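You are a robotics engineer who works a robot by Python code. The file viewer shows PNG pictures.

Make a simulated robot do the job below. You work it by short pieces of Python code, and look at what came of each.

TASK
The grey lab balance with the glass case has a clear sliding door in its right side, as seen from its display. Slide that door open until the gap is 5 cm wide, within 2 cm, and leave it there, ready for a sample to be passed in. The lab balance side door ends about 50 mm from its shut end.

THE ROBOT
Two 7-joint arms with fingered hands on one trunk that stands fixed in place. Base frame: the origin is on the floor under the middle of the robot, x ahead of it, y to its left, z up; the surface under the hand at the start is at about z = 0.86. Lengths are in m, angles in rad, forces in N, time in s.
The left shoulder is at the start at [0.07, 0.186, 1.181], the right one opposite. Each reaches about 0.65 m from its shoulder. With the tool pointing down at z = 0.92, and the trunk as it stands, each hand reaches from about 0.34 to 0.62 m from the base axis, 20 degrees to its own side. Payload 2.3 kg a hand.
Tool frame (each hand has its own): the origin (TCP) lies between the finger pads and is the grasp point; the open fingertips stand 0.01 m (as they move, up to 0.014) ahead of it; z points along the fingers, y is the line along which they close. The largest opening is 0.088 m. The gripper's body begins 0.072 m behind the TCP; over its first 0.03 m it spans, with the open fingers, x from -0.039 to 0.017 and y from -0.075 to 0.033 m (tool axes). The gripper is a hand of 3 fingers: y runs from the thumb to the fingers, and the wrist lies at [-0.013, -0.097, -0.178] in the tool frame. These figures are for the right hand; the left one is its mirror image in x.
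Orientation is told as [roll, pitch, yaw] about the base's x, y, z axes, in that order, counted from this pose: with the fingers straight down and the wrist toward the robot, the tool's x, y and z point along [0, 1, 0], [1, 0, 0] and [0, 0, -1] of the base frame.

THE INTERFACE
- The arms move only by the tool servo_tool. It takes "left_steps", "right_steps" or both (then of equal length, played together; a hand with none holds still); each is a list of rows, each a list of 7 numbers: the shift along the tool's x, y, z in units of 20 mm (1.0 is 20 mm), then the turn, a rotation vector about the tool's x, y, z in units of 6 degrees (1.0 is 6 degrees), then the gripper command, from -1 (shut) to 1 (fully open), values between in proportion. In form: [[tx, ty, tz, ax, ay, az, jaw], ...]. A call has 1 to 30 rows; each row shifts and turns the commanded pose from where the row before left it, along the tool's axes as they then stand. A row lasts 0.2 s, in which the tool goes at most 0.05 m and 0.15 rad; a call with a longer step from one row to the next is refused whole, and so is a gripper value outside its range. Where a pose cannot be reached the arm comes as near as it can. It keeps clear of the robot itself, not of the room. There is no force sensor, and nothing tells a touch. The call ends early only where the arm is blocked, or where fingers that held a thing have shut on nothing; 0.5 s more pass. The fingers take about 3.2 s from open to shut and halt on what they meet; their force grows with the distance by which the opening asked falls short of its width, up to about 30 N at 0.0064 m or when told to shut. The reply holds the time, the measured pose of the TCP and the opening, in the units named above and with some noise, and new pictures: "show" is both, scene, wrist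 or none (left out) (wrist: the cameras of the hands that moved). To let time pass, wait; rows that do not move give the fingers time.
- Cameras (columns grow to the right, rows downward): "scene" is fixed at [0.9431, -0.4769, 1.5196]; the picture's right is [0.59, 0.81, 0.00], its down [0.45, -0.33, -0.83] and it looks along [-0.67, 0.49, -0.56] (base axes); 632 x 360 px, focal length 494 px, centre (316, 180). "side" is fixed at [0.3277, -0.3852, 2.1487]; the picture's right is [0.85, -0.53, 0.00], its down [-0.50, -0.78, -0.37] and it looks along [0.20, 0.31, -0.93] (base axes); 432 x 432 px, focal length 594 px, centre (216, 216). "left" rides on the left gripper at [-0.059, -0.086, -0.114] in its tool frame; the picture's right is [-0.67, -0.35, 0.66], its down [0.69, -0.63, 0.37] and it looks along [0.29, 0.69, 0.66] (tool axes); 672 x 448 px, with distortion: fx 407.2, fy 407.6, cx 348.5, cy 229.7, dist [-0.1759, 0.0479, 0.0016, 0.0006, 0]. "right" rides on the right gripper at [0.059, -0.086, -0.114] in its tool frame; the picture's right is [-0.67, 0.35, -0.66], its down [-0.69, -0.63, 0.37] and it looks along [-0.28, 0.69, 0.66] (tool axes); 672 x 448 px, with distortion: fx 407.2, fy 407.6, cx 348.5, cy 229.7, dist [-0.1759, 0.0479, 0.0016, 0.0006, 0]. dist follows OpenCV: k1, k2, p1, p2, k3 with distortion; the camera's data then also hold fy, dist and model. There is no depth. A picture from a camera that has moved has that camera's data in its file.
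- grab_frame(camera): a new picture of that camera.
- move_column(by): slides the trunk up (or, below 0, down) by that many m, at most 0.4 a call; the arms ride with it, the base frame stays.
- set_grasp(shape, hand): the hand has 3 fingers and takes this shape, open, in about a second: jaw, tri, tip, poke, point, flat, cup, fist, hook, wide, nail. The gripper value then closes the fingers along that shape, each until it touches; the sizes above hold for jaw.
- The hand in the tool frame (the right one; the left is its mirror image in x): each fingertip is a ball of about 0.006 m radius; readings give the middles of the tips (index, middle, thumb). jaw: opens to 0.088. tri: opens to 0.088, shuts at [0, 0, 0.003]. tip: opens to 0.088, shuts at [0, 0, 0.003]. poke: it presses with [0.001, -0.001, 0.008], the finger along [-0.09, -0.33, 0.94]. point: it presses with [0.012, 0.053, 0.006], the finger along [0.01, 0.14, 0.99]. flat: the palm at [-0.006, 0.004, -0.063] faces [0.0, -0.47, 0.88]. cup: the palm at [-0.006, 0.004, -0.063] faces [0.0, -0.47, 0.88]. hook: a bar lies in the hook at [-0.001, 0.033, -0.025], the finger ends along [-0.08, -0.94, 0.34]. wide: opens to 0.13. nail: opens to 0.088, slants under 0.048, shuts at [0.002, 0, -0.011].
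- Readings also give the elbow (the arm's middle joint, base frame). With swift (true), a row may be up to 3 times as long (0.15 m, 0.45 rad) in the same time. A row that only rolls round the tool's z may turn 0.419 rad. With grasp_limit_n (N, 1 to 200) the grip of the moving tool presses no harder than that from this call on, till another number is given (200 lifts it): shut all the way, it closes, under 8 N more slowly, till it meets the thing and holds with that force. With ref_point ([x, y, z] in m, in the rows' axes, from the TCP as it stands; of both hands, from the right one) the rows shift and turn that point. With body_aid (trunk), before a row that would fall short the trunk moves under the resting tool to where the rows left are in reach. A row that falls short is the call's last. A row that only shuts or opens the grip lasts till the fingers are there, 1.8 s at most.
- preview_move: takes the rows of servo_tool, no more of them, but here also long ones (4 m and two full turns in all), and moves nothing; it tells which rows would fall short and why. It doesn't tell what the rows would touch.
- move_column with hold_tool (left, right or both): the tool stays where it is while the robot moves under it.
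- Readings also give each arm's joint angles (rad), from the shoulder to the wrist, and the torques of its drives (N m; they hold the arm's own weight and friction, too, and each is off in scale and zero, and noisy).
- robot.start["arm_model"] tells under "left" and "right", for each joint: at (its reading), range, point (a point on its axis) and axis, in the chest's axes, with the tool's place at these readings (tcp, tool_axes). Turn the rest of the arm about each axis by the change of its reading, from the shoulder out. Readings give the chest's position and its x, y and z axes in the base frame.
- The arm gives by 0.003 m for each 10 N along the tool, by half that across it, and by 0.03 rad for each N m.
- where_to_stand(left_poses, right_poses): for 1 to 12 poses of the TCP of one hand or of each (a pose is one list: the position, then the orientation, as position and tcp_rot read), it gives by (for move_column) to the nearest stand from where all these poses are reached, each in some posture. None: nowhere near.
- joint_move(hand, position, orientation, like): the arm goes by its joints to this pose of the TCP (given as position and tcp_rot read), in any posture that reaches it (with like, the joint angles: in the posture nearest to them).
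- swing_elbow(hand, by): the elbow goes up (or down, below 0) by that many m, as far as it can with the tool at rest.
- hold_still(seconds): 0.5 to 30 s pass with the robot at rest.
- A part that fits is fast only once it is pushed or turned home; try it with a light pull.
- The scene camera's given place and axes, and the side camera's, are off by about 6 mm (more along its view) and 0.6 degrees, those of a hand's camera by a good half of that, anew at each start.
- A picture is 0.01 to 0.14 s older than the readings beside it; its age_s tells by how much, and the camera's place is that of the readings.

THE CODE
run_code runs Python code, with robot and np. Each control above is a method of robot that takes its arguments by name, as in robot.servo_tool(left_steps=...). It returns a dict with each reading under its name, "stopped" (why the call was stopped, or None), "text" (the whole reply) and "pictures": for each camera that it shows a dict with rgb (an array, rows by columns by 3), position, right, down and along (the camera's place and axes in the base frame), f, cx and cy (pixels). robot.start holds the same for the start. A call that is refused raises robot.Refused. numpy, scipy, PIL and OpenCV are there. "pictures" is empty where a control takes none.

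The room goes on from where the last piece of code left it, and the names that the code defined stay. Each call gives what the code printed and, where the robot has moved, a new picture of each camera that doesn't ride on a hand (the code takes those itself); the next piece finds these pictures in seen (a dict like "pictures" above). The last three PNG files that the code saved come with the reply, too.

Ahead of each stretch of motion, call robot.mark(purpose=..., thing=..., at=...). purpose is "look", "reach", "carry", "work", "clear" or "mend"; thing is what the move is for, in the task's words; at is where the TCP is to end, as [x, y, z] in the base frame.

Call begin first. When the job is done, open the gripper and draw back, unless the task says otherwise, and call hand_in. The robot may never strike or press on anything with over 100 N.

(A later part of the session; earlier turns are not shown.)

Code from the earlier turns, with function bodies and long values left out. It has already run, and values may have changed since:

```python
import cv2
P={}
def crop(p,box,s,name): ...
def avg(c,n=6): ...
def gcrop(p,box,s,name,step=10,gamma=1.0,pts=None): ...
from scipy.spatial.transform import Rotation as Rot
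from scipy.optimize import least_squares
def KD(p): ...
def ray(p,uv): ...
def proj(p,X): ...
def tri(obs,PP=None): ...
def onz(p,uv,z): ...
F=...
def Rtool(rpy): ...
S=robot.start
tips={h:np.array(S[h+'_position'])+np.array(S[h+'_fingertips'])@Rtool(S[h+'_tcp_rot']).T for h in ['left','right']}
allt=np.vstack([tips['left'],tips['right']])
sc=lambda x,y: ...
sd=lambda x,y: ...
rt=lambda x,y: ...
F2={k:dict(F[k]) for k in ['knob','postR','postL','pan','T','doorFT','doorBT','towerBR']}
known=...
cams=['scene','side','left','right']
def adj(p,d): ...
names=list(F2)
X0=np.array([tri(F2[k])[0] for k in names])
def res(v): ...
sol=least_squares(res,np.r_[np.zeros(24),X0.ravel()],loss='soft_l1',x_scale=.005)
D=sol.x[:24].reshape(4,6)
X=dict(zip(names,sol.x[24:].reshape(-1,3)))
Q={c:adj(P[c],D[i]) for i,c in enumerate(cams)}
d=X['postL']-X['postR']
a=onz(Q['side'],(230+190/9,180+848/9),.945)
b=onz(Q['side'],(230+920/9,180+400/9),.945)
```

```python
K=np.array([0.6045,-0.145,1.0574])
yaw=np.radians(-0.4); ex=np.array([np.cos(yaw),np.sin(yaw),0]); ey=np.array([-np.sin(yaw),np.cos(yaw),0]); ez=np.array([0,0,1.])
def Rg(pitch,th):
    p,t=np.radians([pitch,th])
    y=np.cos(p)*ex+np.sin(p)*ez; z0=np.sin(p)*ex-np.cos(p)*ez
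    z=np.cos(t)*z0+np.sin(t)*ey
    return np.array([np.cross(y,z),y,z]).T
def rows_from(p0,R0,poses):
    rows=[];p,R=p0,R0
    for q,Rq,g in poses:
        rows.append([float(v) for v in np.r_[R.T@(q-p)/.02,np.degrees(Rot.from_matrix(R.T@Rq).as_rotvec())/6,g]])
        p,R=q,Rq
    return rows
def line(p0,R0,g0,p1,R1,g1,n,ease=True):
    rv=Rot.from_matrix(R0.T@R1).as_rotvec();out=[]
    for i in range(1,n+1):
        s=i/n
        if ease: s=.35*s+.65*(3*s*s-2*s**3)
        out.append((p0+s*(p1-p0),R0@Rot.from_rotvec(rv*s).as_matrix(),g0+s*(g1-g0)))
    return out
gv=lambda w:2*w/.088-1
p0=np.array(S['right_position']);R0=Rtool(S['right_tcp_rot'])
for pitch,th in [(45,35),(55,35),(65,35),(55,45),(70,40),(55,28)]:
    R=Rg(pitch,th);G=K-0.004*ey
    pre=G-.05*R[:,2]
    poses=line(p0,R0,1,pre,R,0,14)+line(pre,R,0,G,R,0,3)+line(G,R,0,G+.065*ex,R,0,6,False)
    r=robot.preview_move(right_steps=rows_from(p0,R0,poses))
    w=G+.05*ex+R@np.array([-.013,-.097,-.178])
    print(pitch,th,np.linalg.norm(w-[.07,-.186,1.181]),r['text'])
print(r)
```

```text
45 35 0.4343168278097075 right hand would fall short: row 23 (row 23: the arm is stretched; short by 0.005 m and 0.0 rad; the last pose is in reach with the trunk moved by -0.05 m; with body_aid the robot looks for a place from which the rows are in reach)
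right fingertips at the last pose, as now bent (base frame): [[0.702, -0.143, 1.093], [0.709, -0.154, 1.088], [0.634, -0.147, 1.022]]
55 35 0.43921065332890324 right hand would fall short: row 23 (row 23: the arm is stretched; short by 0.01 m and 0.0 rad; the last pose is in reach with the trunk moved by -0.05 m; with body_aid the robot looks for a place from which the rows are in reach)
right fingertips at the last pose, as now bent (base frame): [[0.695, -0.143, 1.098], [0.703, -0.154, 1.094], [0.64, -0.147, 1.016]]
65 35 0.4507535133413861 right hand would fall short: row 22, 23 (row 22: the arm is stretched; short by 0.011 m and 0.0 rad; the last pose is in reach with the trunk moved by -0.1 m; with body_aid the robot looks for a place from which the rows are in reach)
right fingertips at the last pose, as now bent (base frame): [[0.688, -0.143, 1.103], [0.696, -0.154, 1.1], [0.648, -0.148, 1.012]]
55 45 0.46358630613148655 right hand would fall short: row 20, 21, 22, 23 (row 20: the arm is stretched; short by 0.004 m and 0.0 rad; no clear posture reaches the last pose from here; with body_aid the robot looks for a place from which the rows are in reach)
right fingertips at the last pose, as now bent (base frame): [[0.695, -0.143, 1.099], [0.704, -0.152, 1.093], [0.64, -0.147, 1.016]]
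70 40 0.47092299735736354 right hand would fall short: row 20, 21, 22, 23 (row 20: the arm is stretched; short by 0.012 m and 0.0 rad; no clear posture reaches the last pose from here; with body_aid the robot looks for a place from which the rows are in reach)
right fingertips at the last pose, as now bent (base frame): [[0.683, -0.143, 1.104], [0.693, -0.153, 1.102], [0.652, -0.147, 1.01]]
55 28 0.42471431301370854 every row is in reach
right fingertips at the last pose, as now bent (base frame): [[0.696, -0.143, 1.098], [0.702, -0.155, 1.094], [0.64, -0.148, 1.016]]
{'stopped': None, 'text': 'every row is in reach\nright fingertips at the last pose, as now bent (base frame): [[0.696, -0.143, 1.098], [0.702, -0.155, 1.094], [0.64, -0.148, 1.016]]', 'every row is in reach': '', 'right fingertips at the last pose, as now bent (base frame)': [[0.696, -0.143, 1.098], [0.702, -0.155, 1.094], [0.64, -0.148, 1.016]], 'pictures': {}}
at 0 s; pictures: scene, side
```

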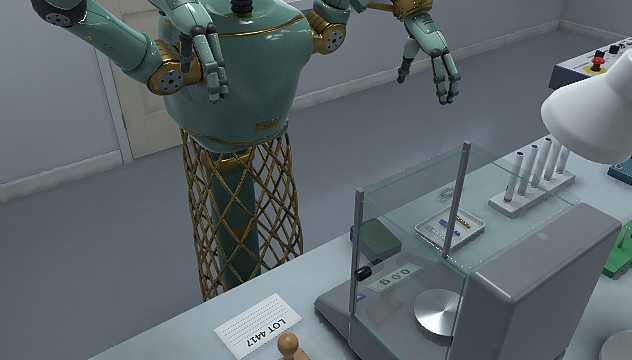

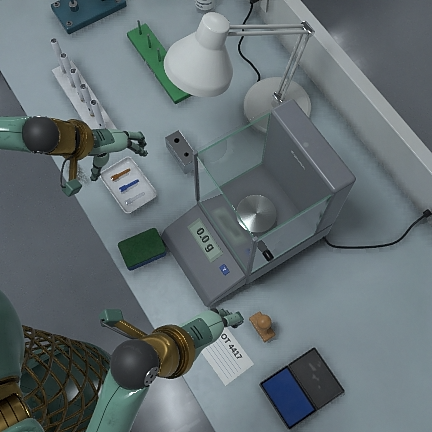

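```python
R=Rg(45,26);G=K-0.004*ey;pre=G-.04*R[:,2]
app=line(p0,R0,1,pre,R,gv(.042),14)
poses=app+line(pre,R,0,G,R,0,3)+line(G,R,0,G+.065*ex,R,0,6,False)
r=robot.preview_move(right_steps=rows_from(p0,R0,poses));print(r['text'])
if 'every row' in r['text']:
    robot.mark(purpose='reach',thing='knob of the lab balance side door',at=[float(v) for v in G])
    r=robot.servo_tool(right_steps=rows_from(p0,R0,app),show='none');print(r['text'])
    last=r
    print('aim',pre,'rot err',Rot.from_matrix(R.T@Rtool(r['right_tcp_rot'])).as_rotvec())
    P1={c:avg(c) for c in ['scene','side','right']}
    Q1={c:adj(P1[c],D[cams.index(c)]) for c in P1}
    def ring(C):
        return np.array([C+s*.01*ey+.008*(np.cos(a)*ex+np.sin(a)*ez) for s in(-1,1) for a in np.linspace(0,2*np.pi,16,endpoint=False)])
    def tipsof(r): return np.array(r['right_position'])+np.array(r['right_fingertips'])@Rtool(r['right_tcp_rot']).T
    pts=np.vstack([ring(K),tipsof(r)])
    gcrop(Q1['scene'],(280,190,400,310),8,'a.png',gamma=.7,pts=proj(Q1['scene'],pts))
    gcrop(Q1['side'],(210,210,330,330),8,'b.png',gamma=.7,pts=proj(Q1['side'],pts))
    gcrop(Q1['right'],(160,160,440,440),4,'c.png',step=20,gamma=.7,pts=proj(Q1['right'],pts))
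```

```text
every row is in reach
right fingertips at the last pose, as now bent (base frame): [[0.703, -0.143, 1.092], [0.708, -0.155, 1.088], [0.634, -0.148, 1.021]]
time: 3.9
left_position: [0.4413, 0.1129, 1.1931]
left_tcp_rot: [0.001, 0.002, 0.001]
left_width: 0.0876
left_shape: jaw
left_fingertips: [[-0.005, 0.0494, 0.0015], [0.0098, 0.0506, 0.0029], [0.0004, -0.0498, 0.0009]]
left_joint angles: [2.873, 0.216, 0.494, 1.641, -0.731, -0.827, 0.707]
left_joint torques: [4.74, 0.46, 0.96, -2.22, -0.17, 0.3, 0.04]
left_elbow: [0.1481, 0.2251, 1.3914]
right_position: [0.5772, -0.1659, 1.0832]
right_tcp_rot: [0.45, -0.781, -0.004]
right_width: 0.0413
right_shape: jaw
right_fingertips: [[0.0051, 0.0262, 0.0025], [-0.0092, 0.0263, 0.0035], [-0.0001, -0.0283, 0.0023]]
right_joint angles: [1.347, 0.976, 1.649, 1.632, -0.169, 0.305, -1.194]
right_joint torques: [6.17, 1.02, 3.65, 0.73, -0.09, 0.05, 0.03]
right_elbow: [0.2157, -0.3652, 1.151]
right joints allow a turn about the tool's z of: [2.618, -1.222]
trunk travel left (down, up): [-0.739, 0.101]
chest position: [0.0048, -0.0028, 1.182]
chest axes: [[1.0, 0.0, -0.0048], [0.0, 1.0, 0.0014], [0.0048, -0.0014, 1.0]]
aim [ 0.5789 -0.1664  1.0828] rot err [ 0.0049 -0.0017  0.    ]
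at 4 s; pictures: scene, side, a.png, b.png, c.png
```

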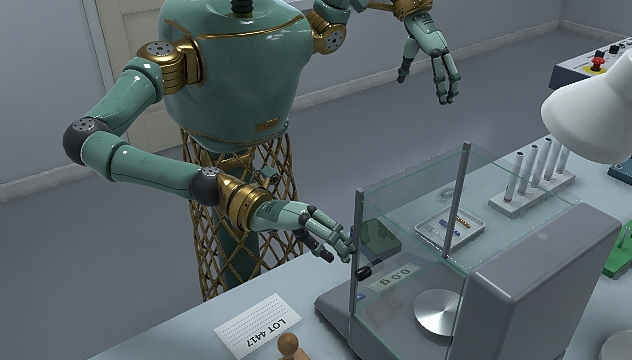

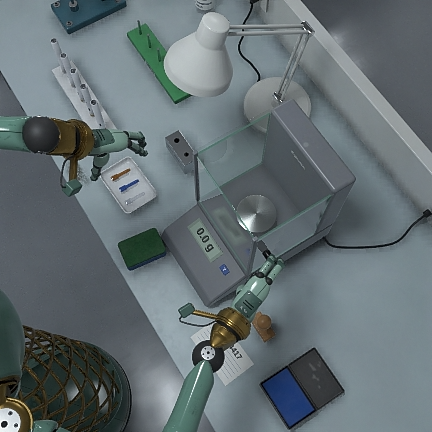

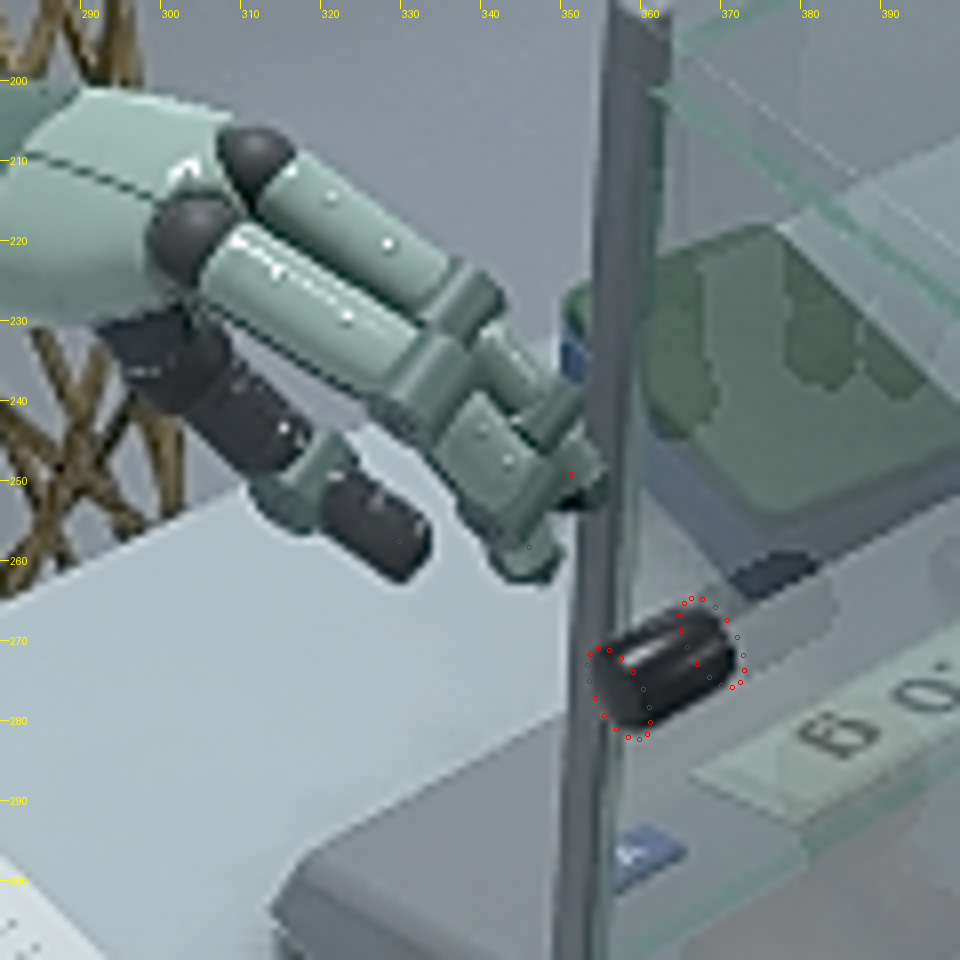

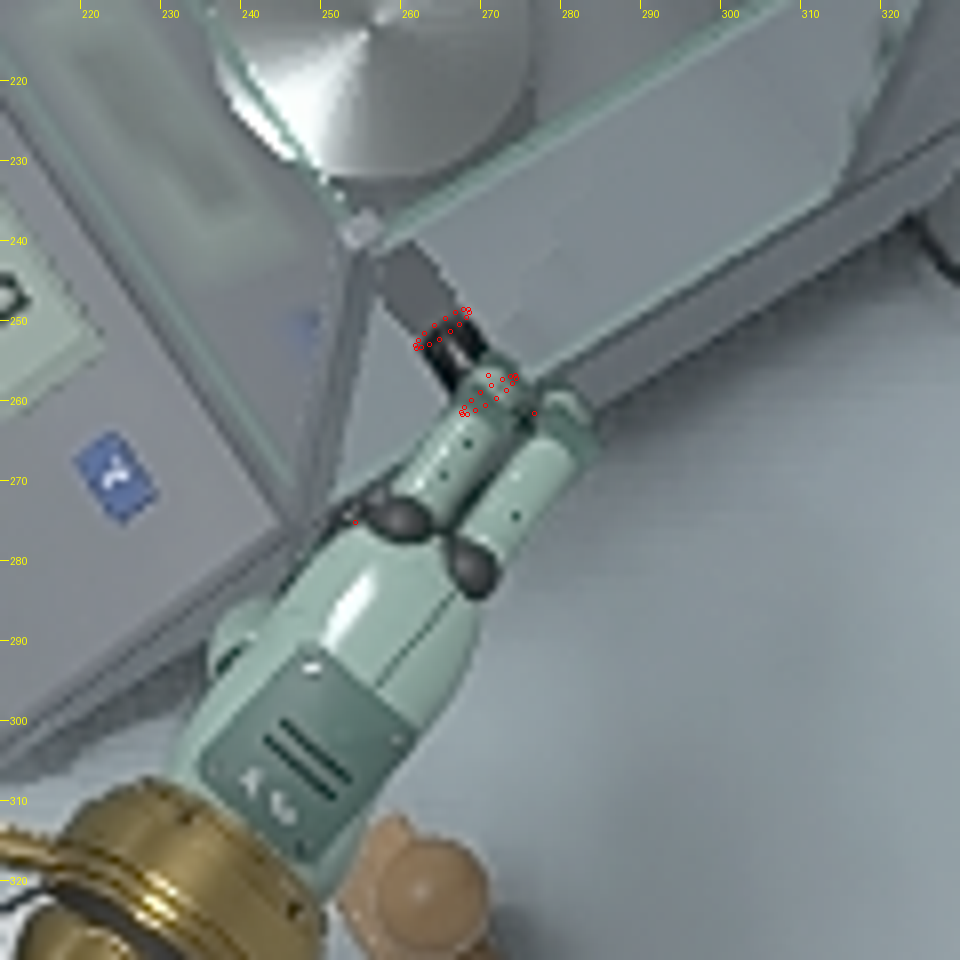

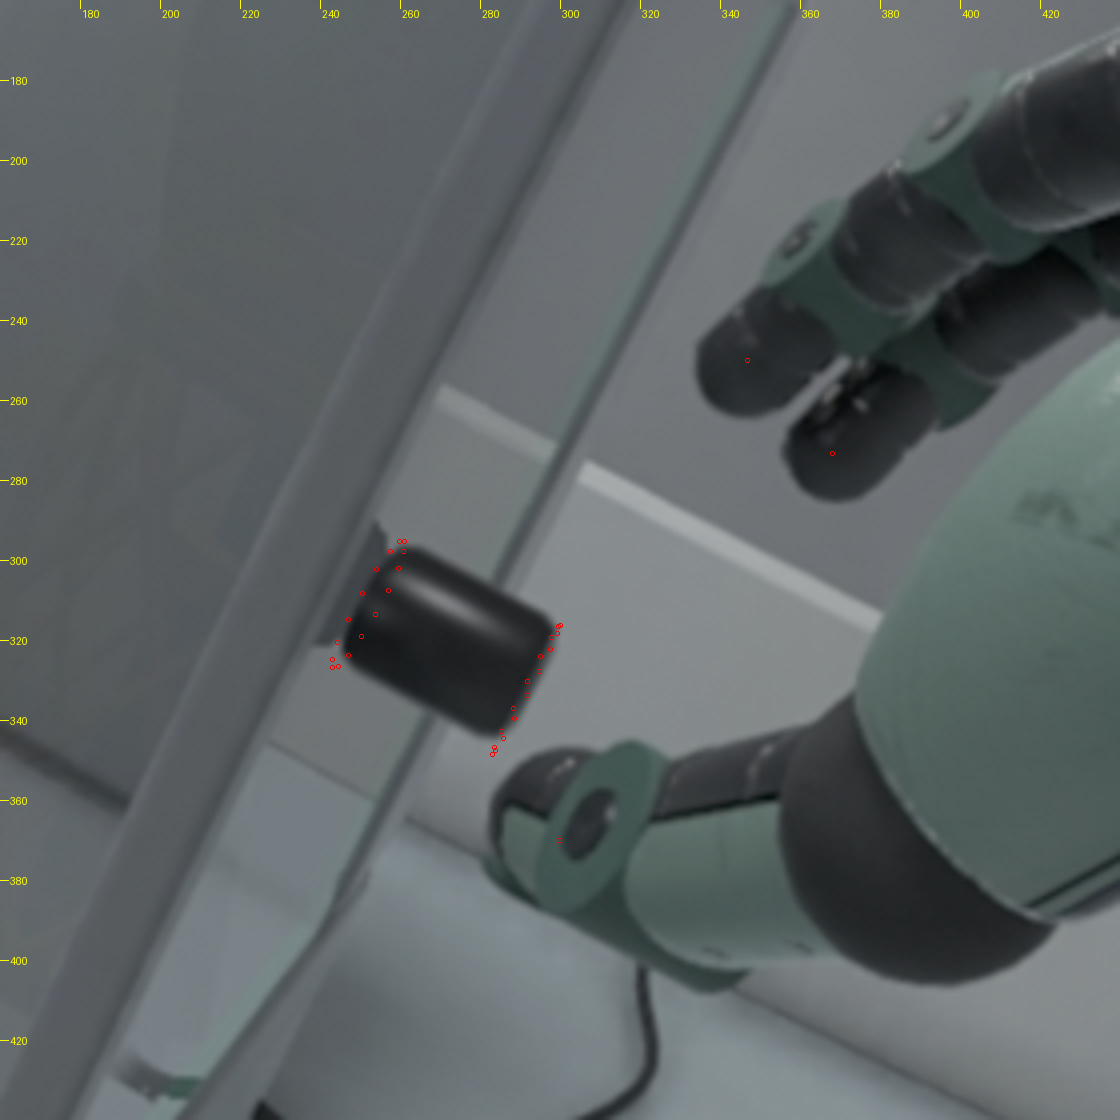

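```python
pc=np.array(last['right_position'])
G=K-0.004*ey+np.array([0,0,.0003])
poses=line(pc,R,gv(.042),G,R,gv(.034),5)+[(G,R,-1)]
r=robot.servo_tool(right_steps=rows_from(pc,R,poses),grasp_limit_n=10,show='none');print(r['text']);last=r
print('aim',G)
def look(C):
    global Q1
    P1={c:avg(c,3) for c in ['scene','side','right']}
    Q1={c:adj(P1[c],D[cams.index(c)]) for c in P1}
    pts=np.vstack([ring(C),tipsof(last)])
    gcrop(Q1['scene'],(300,180,480,360),6,'a.png',gamma=.7,pts=proj(Q1['scene'],pts))
    gcrop(Q1['side'],(220,160,370,310),7,'b.png',gamma=.7,pts=proj(Q1['side'],pts))
    gcrop(Q1['right'],(160,160,440,440),4,'c.png',step=20,gamma=.7,pts=proj(Q1['right'],pts))
look(K)
```

```text
time: 7.5
left_position: [0.442, 0.1139, 1.1919]
left_tcp_rot: [0.001, 0.002, 0.001]
left_width: 0.0876
left_shape: jaw
left_fingertips: [[-0.005, 0.0494, 0.0015], [0.0098, 0.0506, 0.0029], [0.0004, -0.0498, 0.0009]]
left_joint angles: [2.878, 0.215, 0.496, 1.646, -0.731, -0.827, 0.71]
left_joint torques: [4.8, 0.38, 1.01, -2.25, -0.14, 0.26, 0.06]
left_elbow: [0.1496, 0.2233, 1.3943]
right_position: [0.6058, -0.1473, 1.0571]
right_tcp_rot: [0.45, -0.779, -0.004]
right_width: 0.0108
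right_shape: jaw
right_fingertips: [[0.0052, 0.0122, 0.0038], [-0.0098, 0.0109, 0.0027], [-0.0007, -0.0107, 0.0025]]
right_joint angles: [1.239, 0.815, 1.738, 1.435, -0.293, 0.26, -1.154]
right_joint torques: [7.91, 1.34, 3.96, 1.23, -0.06, 0.12, 0.02]
right_elbow: [0.2335, -0.337, 1.1263]
right joints allow a turn about the tool's z of: [2.269, -1.047]
trunk travel left (down, up): [-0.739, 0.101]
chest position: [0.0075, -0.0016, 1.1812]
chest axes: [[1.0, 0.0001, -0.0066], [-0.0001, 1.0, 0.001], [0.0066, -0.001, 1.0]]
aim [ 0.6045 -0.149   1.0577]
at 8 s; pictures: scene, side, a.png, b.png, c.png
```

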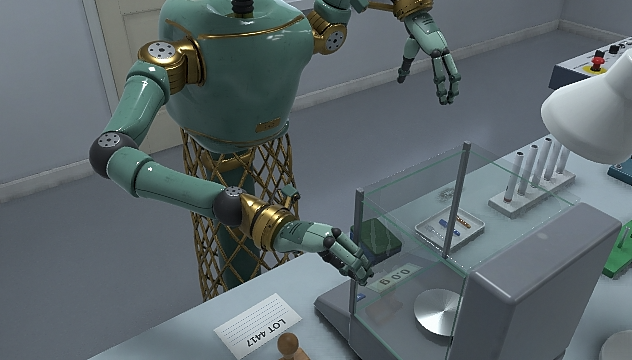

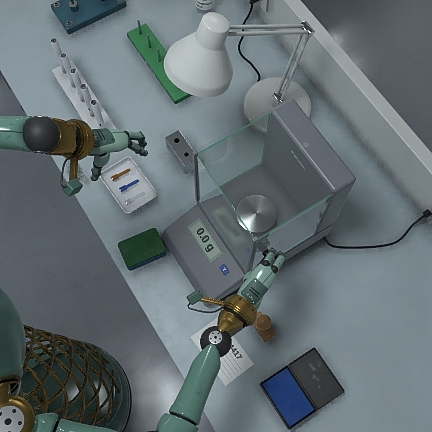

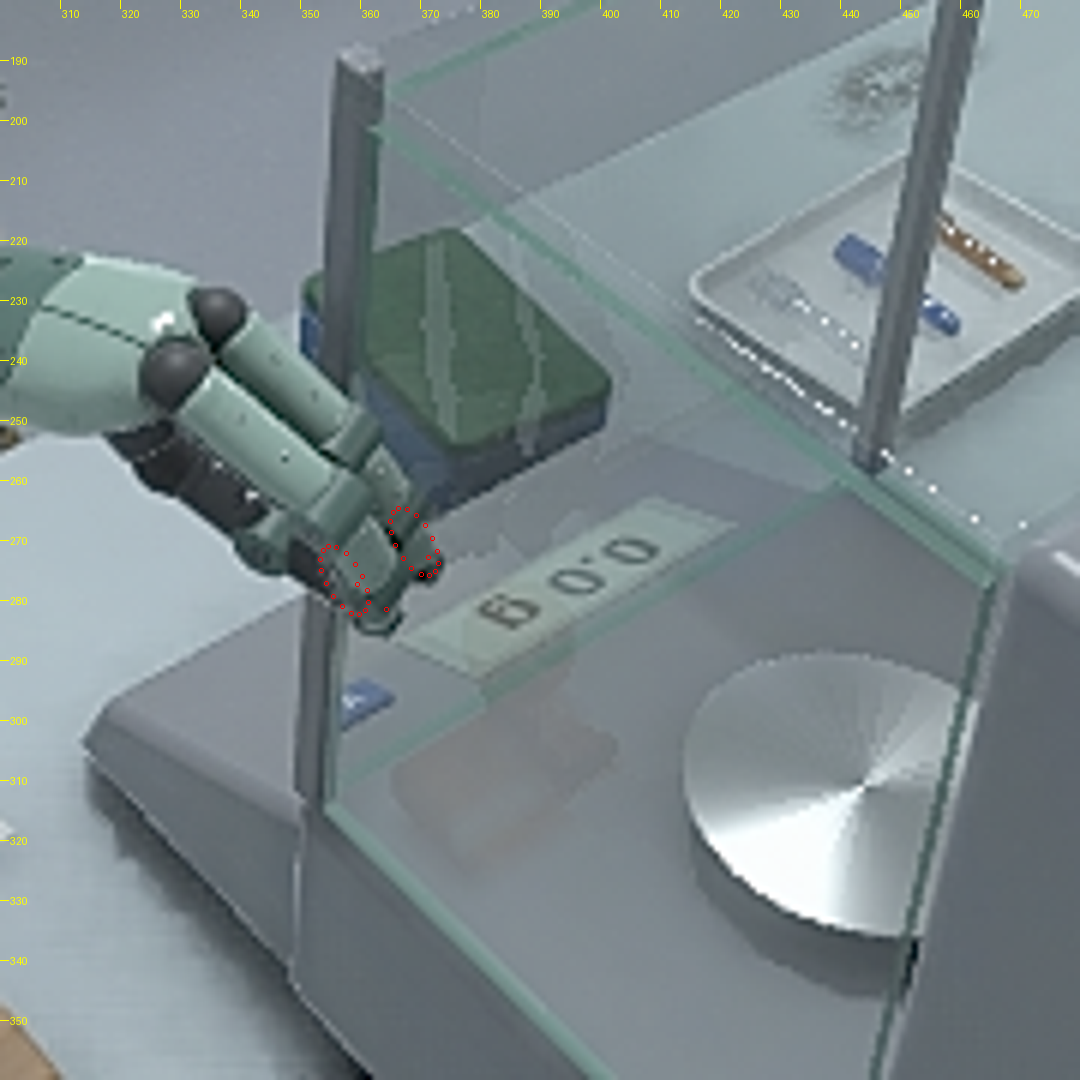

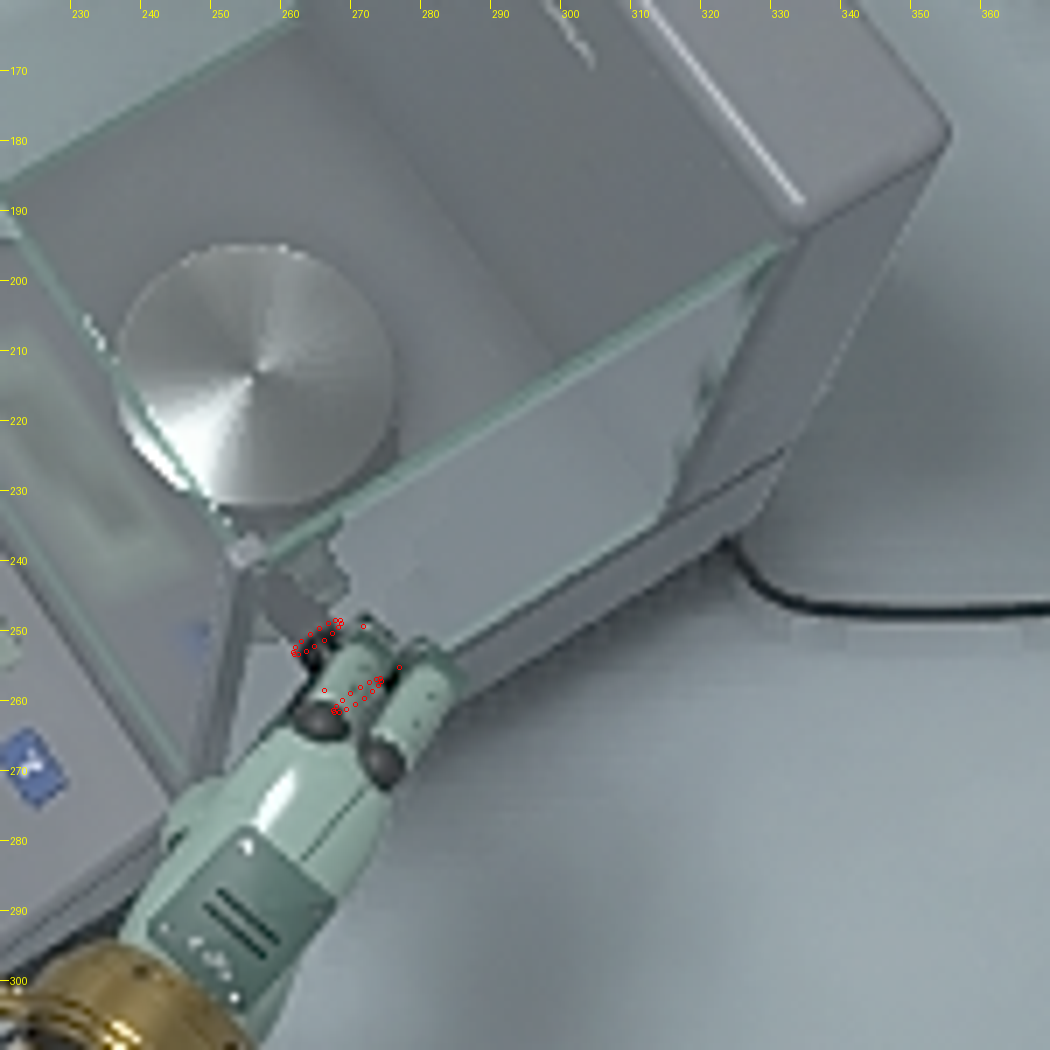

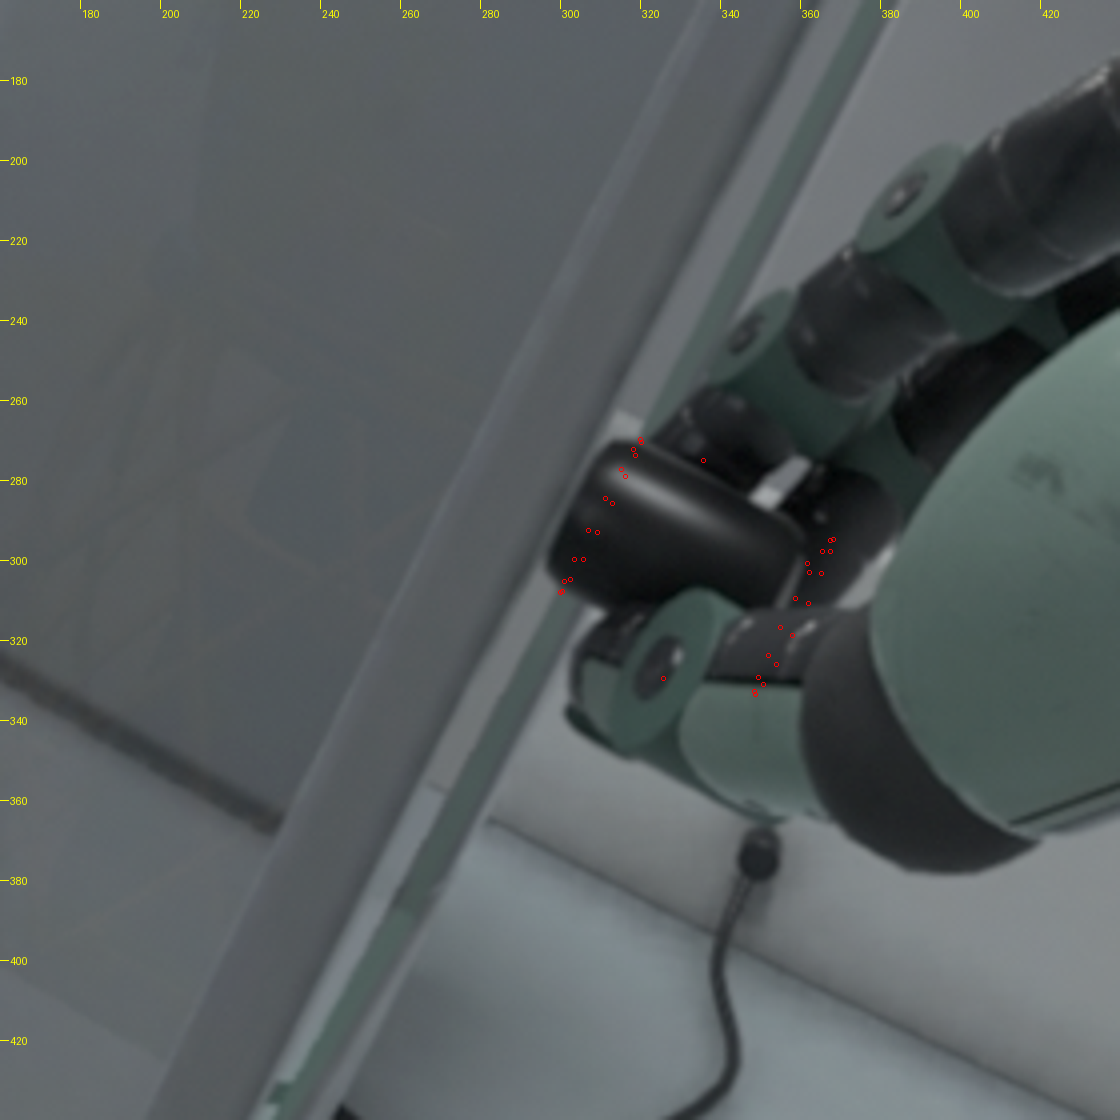

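```python
pc=np.array(last['right_position']);Rc=Rtool(last['right_tcp_rot']);pgrip=pc.copy()
E=pc+.0505*ex+np.array([0,0,.0003])
robot.mark(purpose='work',thing='lab balance side door',at=[float(v) for v in E])
r=robot.servo_tool(right_steps=rows_from(pc,Rc,line(pc,Rc,-1,E,Rc,-1,10)),show='none');print(r['text']);last=r
print('moved',np.array(r['right_position'])-pgrip)
look(K+.05*ex)
```

```text
time: 9.8
left_position: [0.4415, 0.114, 1.1921]
left_tcp_rot: [0.001, 0.002, 0.001]
left_width: 0.0876
left_shape: jaw
left_fingertips: [[-0.005, 0.0494, 0.0015], [0.0098, 0.0506, 0.0029], [0.0004, -0.0498, 0.0009]]
left_joint angles: [2.882, 0.215, 0.494, 1.649, -0.731, -0.827, 0.71]
left_joint torques: [4.1, 0.28, 0.88, -2.57, -0.1, 0.27, 0.0]
left_elbow: [0.1496, 0.2233, 1.3943]
right_position: [0.6565, -0.1483, 1.0567]
right_tcp_rot: [0.451, -0.779, -0.006]
right_width: 0.0107
right_shape: jaw
right_fingertips: [[0.0048, 0.0109, 0.0029], [-0.0099, 0.0103, 0.0031], [-0.0001, -0.0125, 0.0024]]
right_joint angles: [1.267, 0.564, 1.819, 0.951, -0.36, 0.014, -1.152]
right_joint torques: [9.76, 0.79, 4.15, 1.54, 0.05, 0.25, 0.05]
right_elbow: [0.2691, -0.2903, 1.125]
right joints allow a turn about the tool's z of: [1.571, -0.349]
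trunk travel left (down, up): [-0.739, 0.101]
chest position: [0.0074, -0.0016, 1.1812]
chest axes: [[1.0, -0.0001, -0.0065], [0.0001, 1.0, 0.0009], [0.0065, -0.0009, 1.0]]
moved [ 0.0507 -0.001  -0.0004]
at 10 s; pictures: scene, side, a.png, b.png, c.png
```

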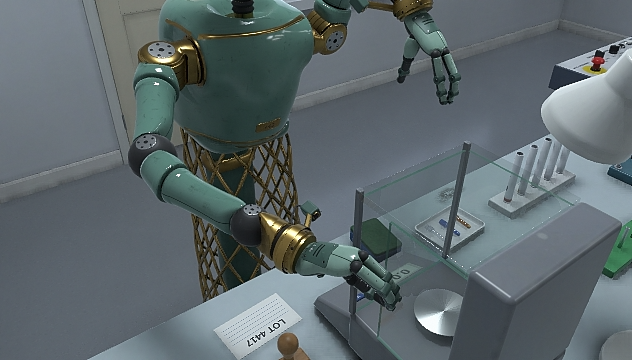

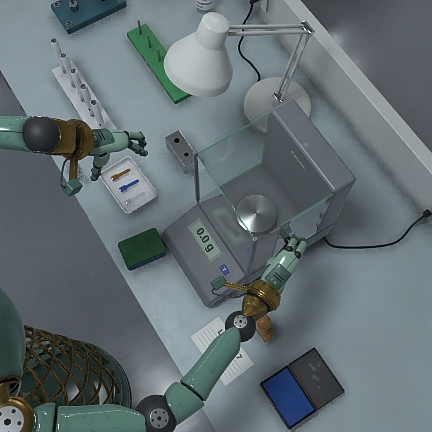

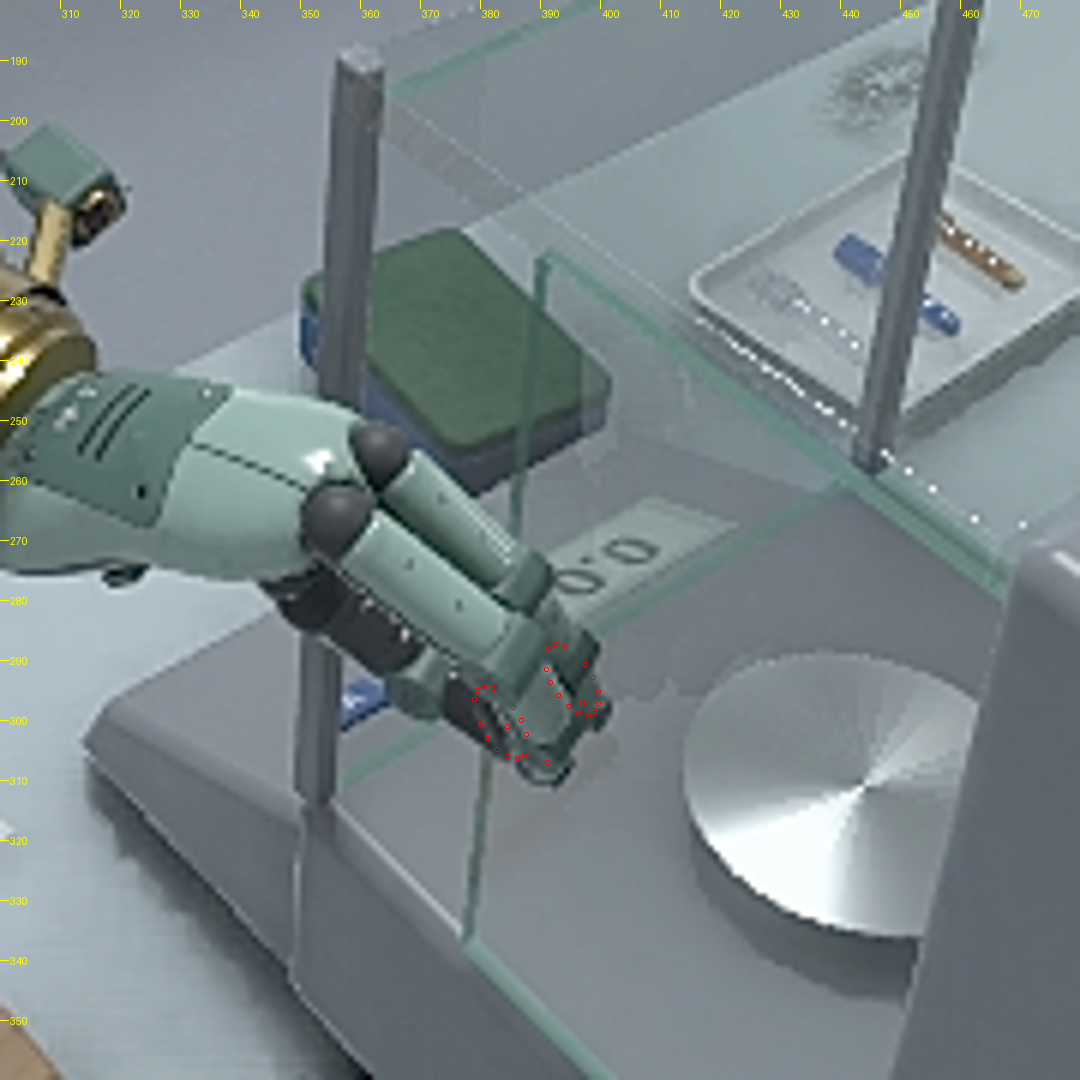

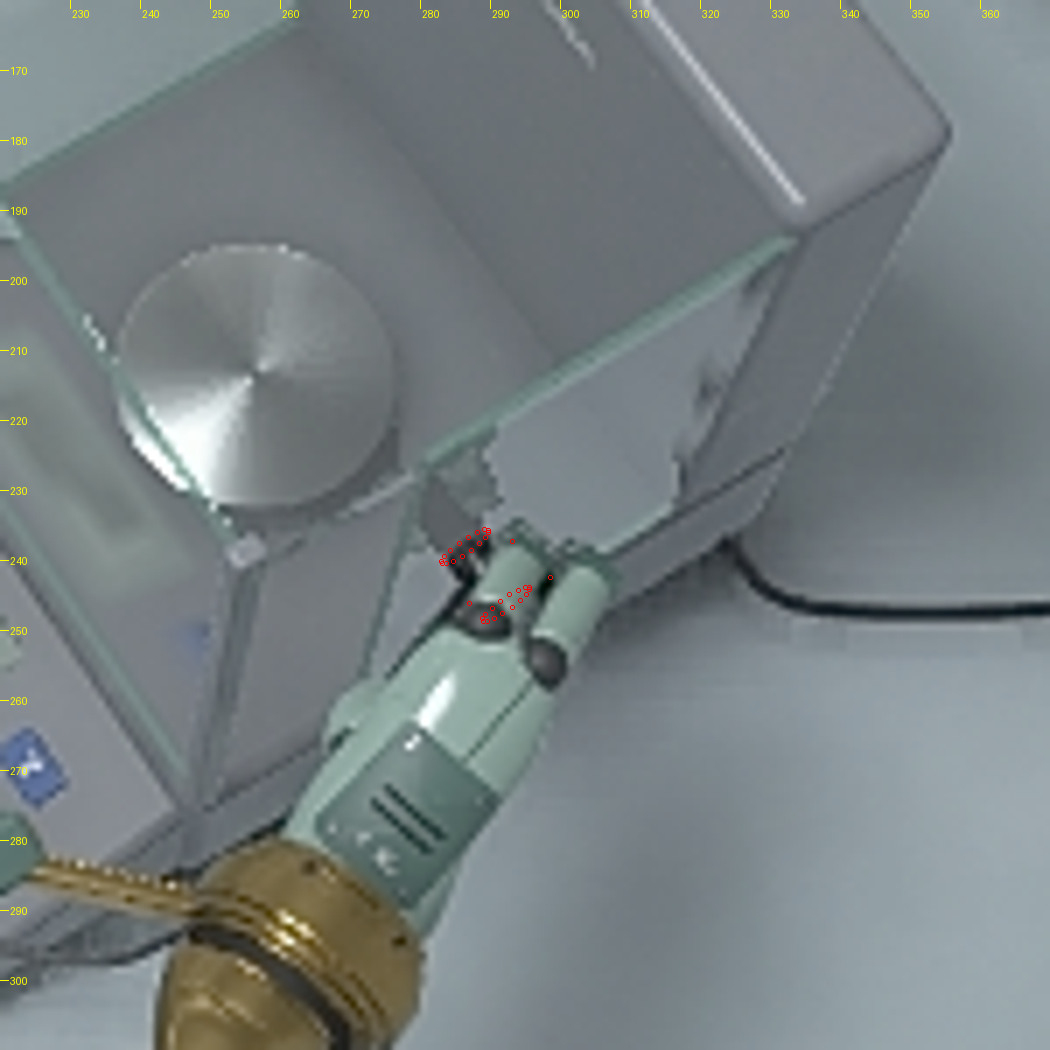

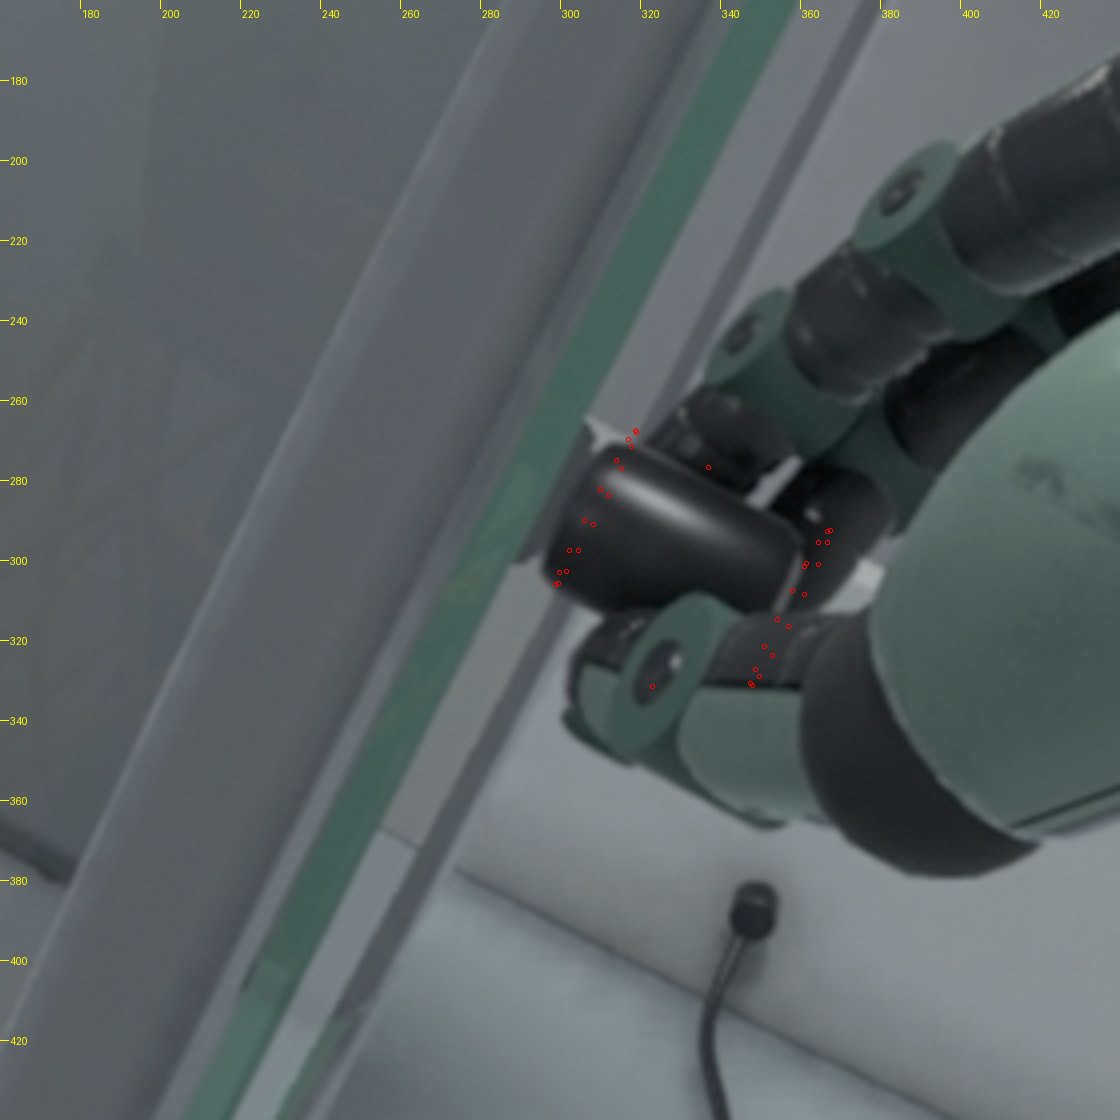

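```python
def ony(p,uv,y=-.135):
    o,d=ray(p,uv);return o+d*(y-o[1])/d[1]
print('top corner',ony(Q['scene'],(361.5,201.3)),ony(Q['scene'],(300+540/6,180+260/6)))
print('bottom corner',ony(Q['scene'],(354.3,314.7)),ony(Q['scene'],(300+467/6,180+942/6)))
pc=np.array(last['right_position']);Rc=Rtool(last['right_tcp_rot'])
B=pc-.14*Rc[:,2]-.035*ey-.02*ex
poses=[(pc,Rc,gv(.036))]+line(pc,Rc,gv(.036),B,Rc,1,10)
rows=rows_from(pc,Rc,poses)
pv=robot.preview_move(right_steps=rows);print(pv['text'])
if 'every row' in pv['text']:
    robot.mark(purpose='clear',thing='lab balance side door',at=[float(v) for v in B])
    r=robot.servo_tool(right_steps=rows,show='none');print(r['text']);last=r
    look(K+.05*ex)
```

```text
top corner [ 0.5813 -0.135   1.1568] [ 0.6325 -0.135   1.1553]
bottom corner [ 0.5819 -0.135   0.9495] [ 0.6331 -0.135   0.9511]
every row is in reach
right fingertips at the last pose, as now bent (base frame): [[0.554, -0.238, 1.154], [0.557, -0.25, 1.149], [0.538, -0.242, 1.137]]
time: 13.7
left_position: [0.441, 0.1141, 1.193]
left_tcp_rot: [0.001, 0.002, 0.001]
left_width: 0.0876
left_shape: jaw
left_fingertips: [[-0.005, 0.0494, 0.0015], [0.0098, 0.0506, 0.0029], [0.0004, -0.0498, 0.0009]]
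left_joint angles: [2.871, 0.218, 0.494, 1.639, -0.733, -0.827, 0.705]
left_joint torques: [4.93, 0.03, 1.02, -2.22, -0.13, 0.28, 0.04]
left_elbow: [0.1501, 0.2273, 1.3972]
right_position: [0.5456, -0.2444, 1.1476]
right_tcp_rot: [0.454, -0.783, -0.007]
right_width: 0.0793
right_shape: jaw
right_fingertips: [[0.0058, 0.0499, 0.0018], [-0.0082, 0.0498, 0.0033], [0.0, -0.0494, 0.0003]]
right_joint angles: [1.962, 1.239, 1.121, 1.695, -0.047, 0.07, -1.089]
right_joint torques: [4.98, -1.19, 3.73, 0.0, 0.0, 0.07, 0.03]
right_elbow: [0.1632, -0.3962, 1.2102]
right joints allow a turn about the tool's z of: [2.618, -1.222]
trunk travel left (down, up): [-0.739, 0.101]
chest position: [0.0043, -0.0011, 1.1813]
chest axes: [[1.0, 0.0, -0.0044], [0.0, 1.0, 0.0019], [0.0044, -0.0019, 1.0]]
at 15 s; pictures: scene, side, a.png, b.png, c.png
```

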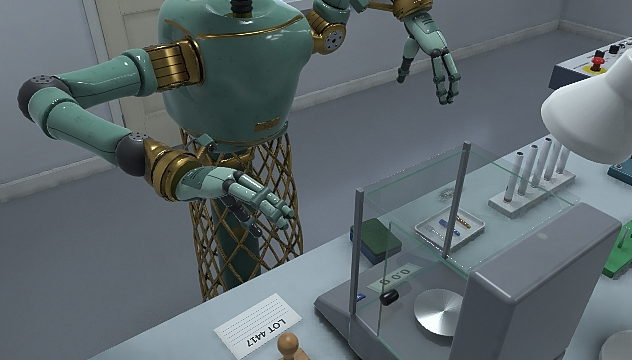

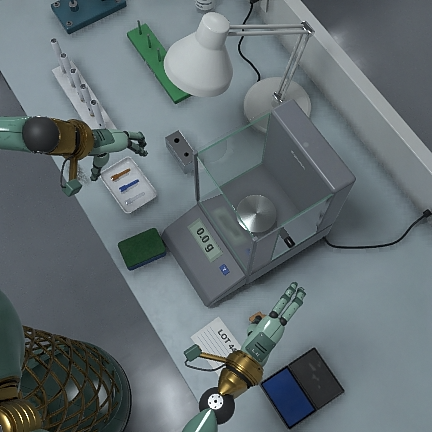

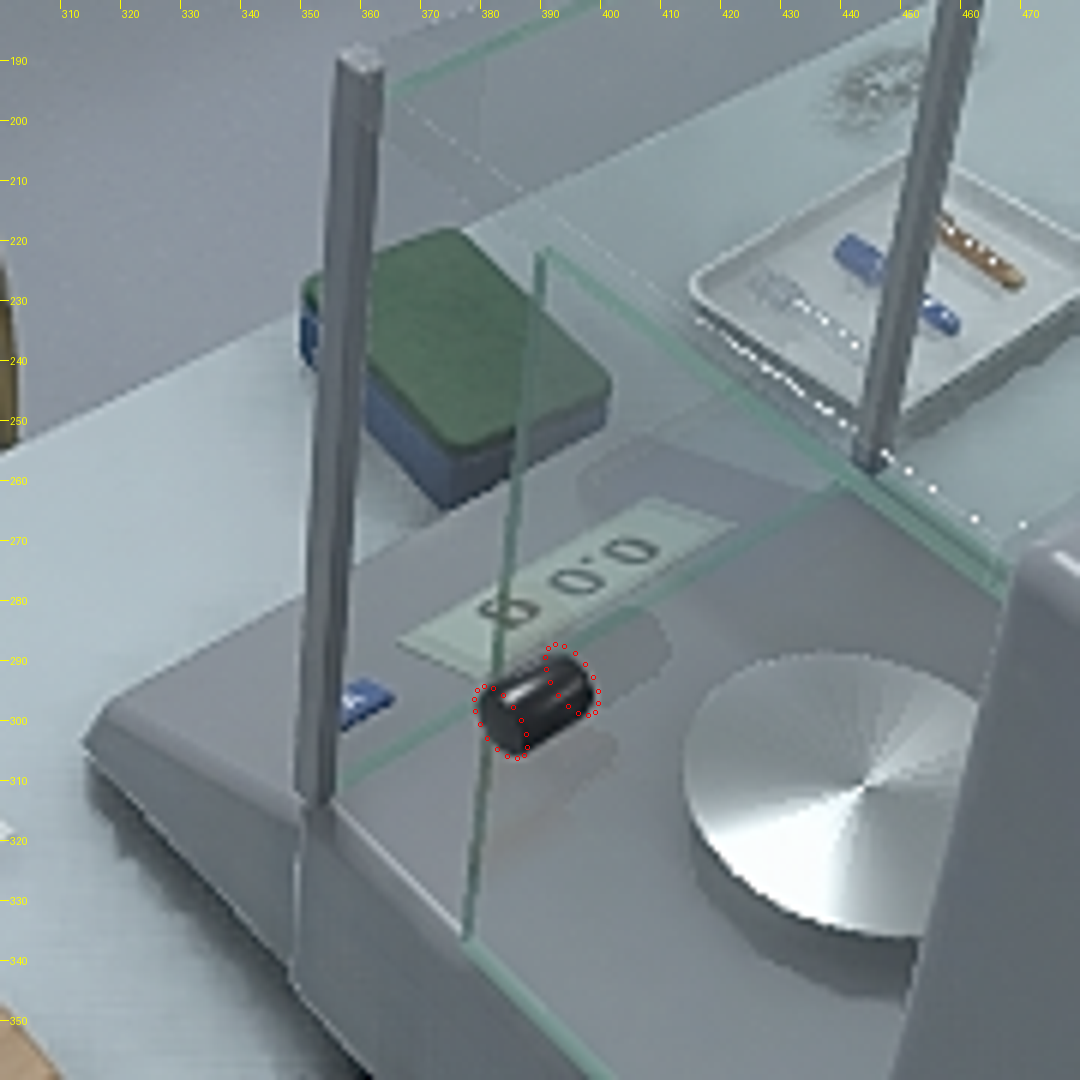

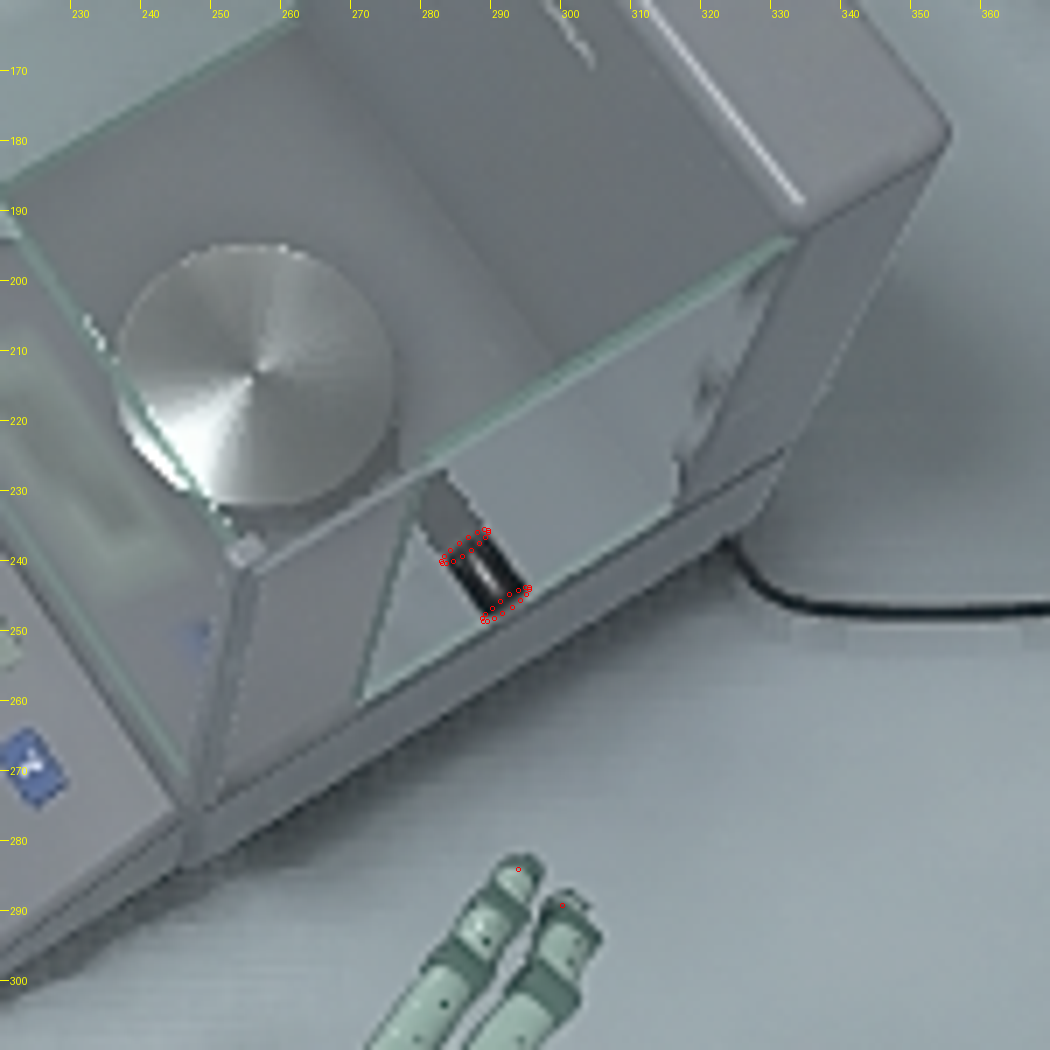

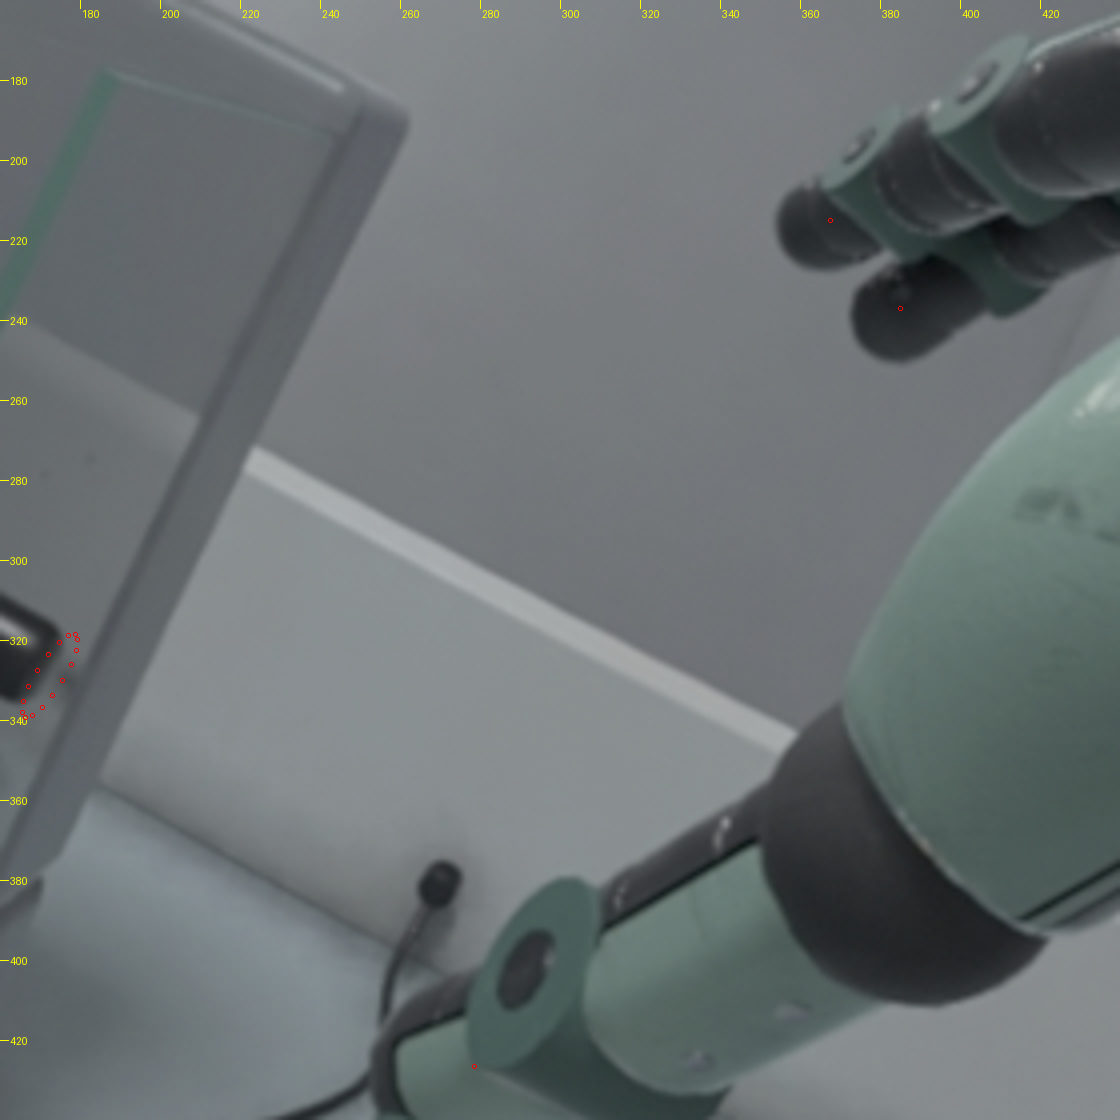

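Request:
hand_in()

```text
Handed in.
```

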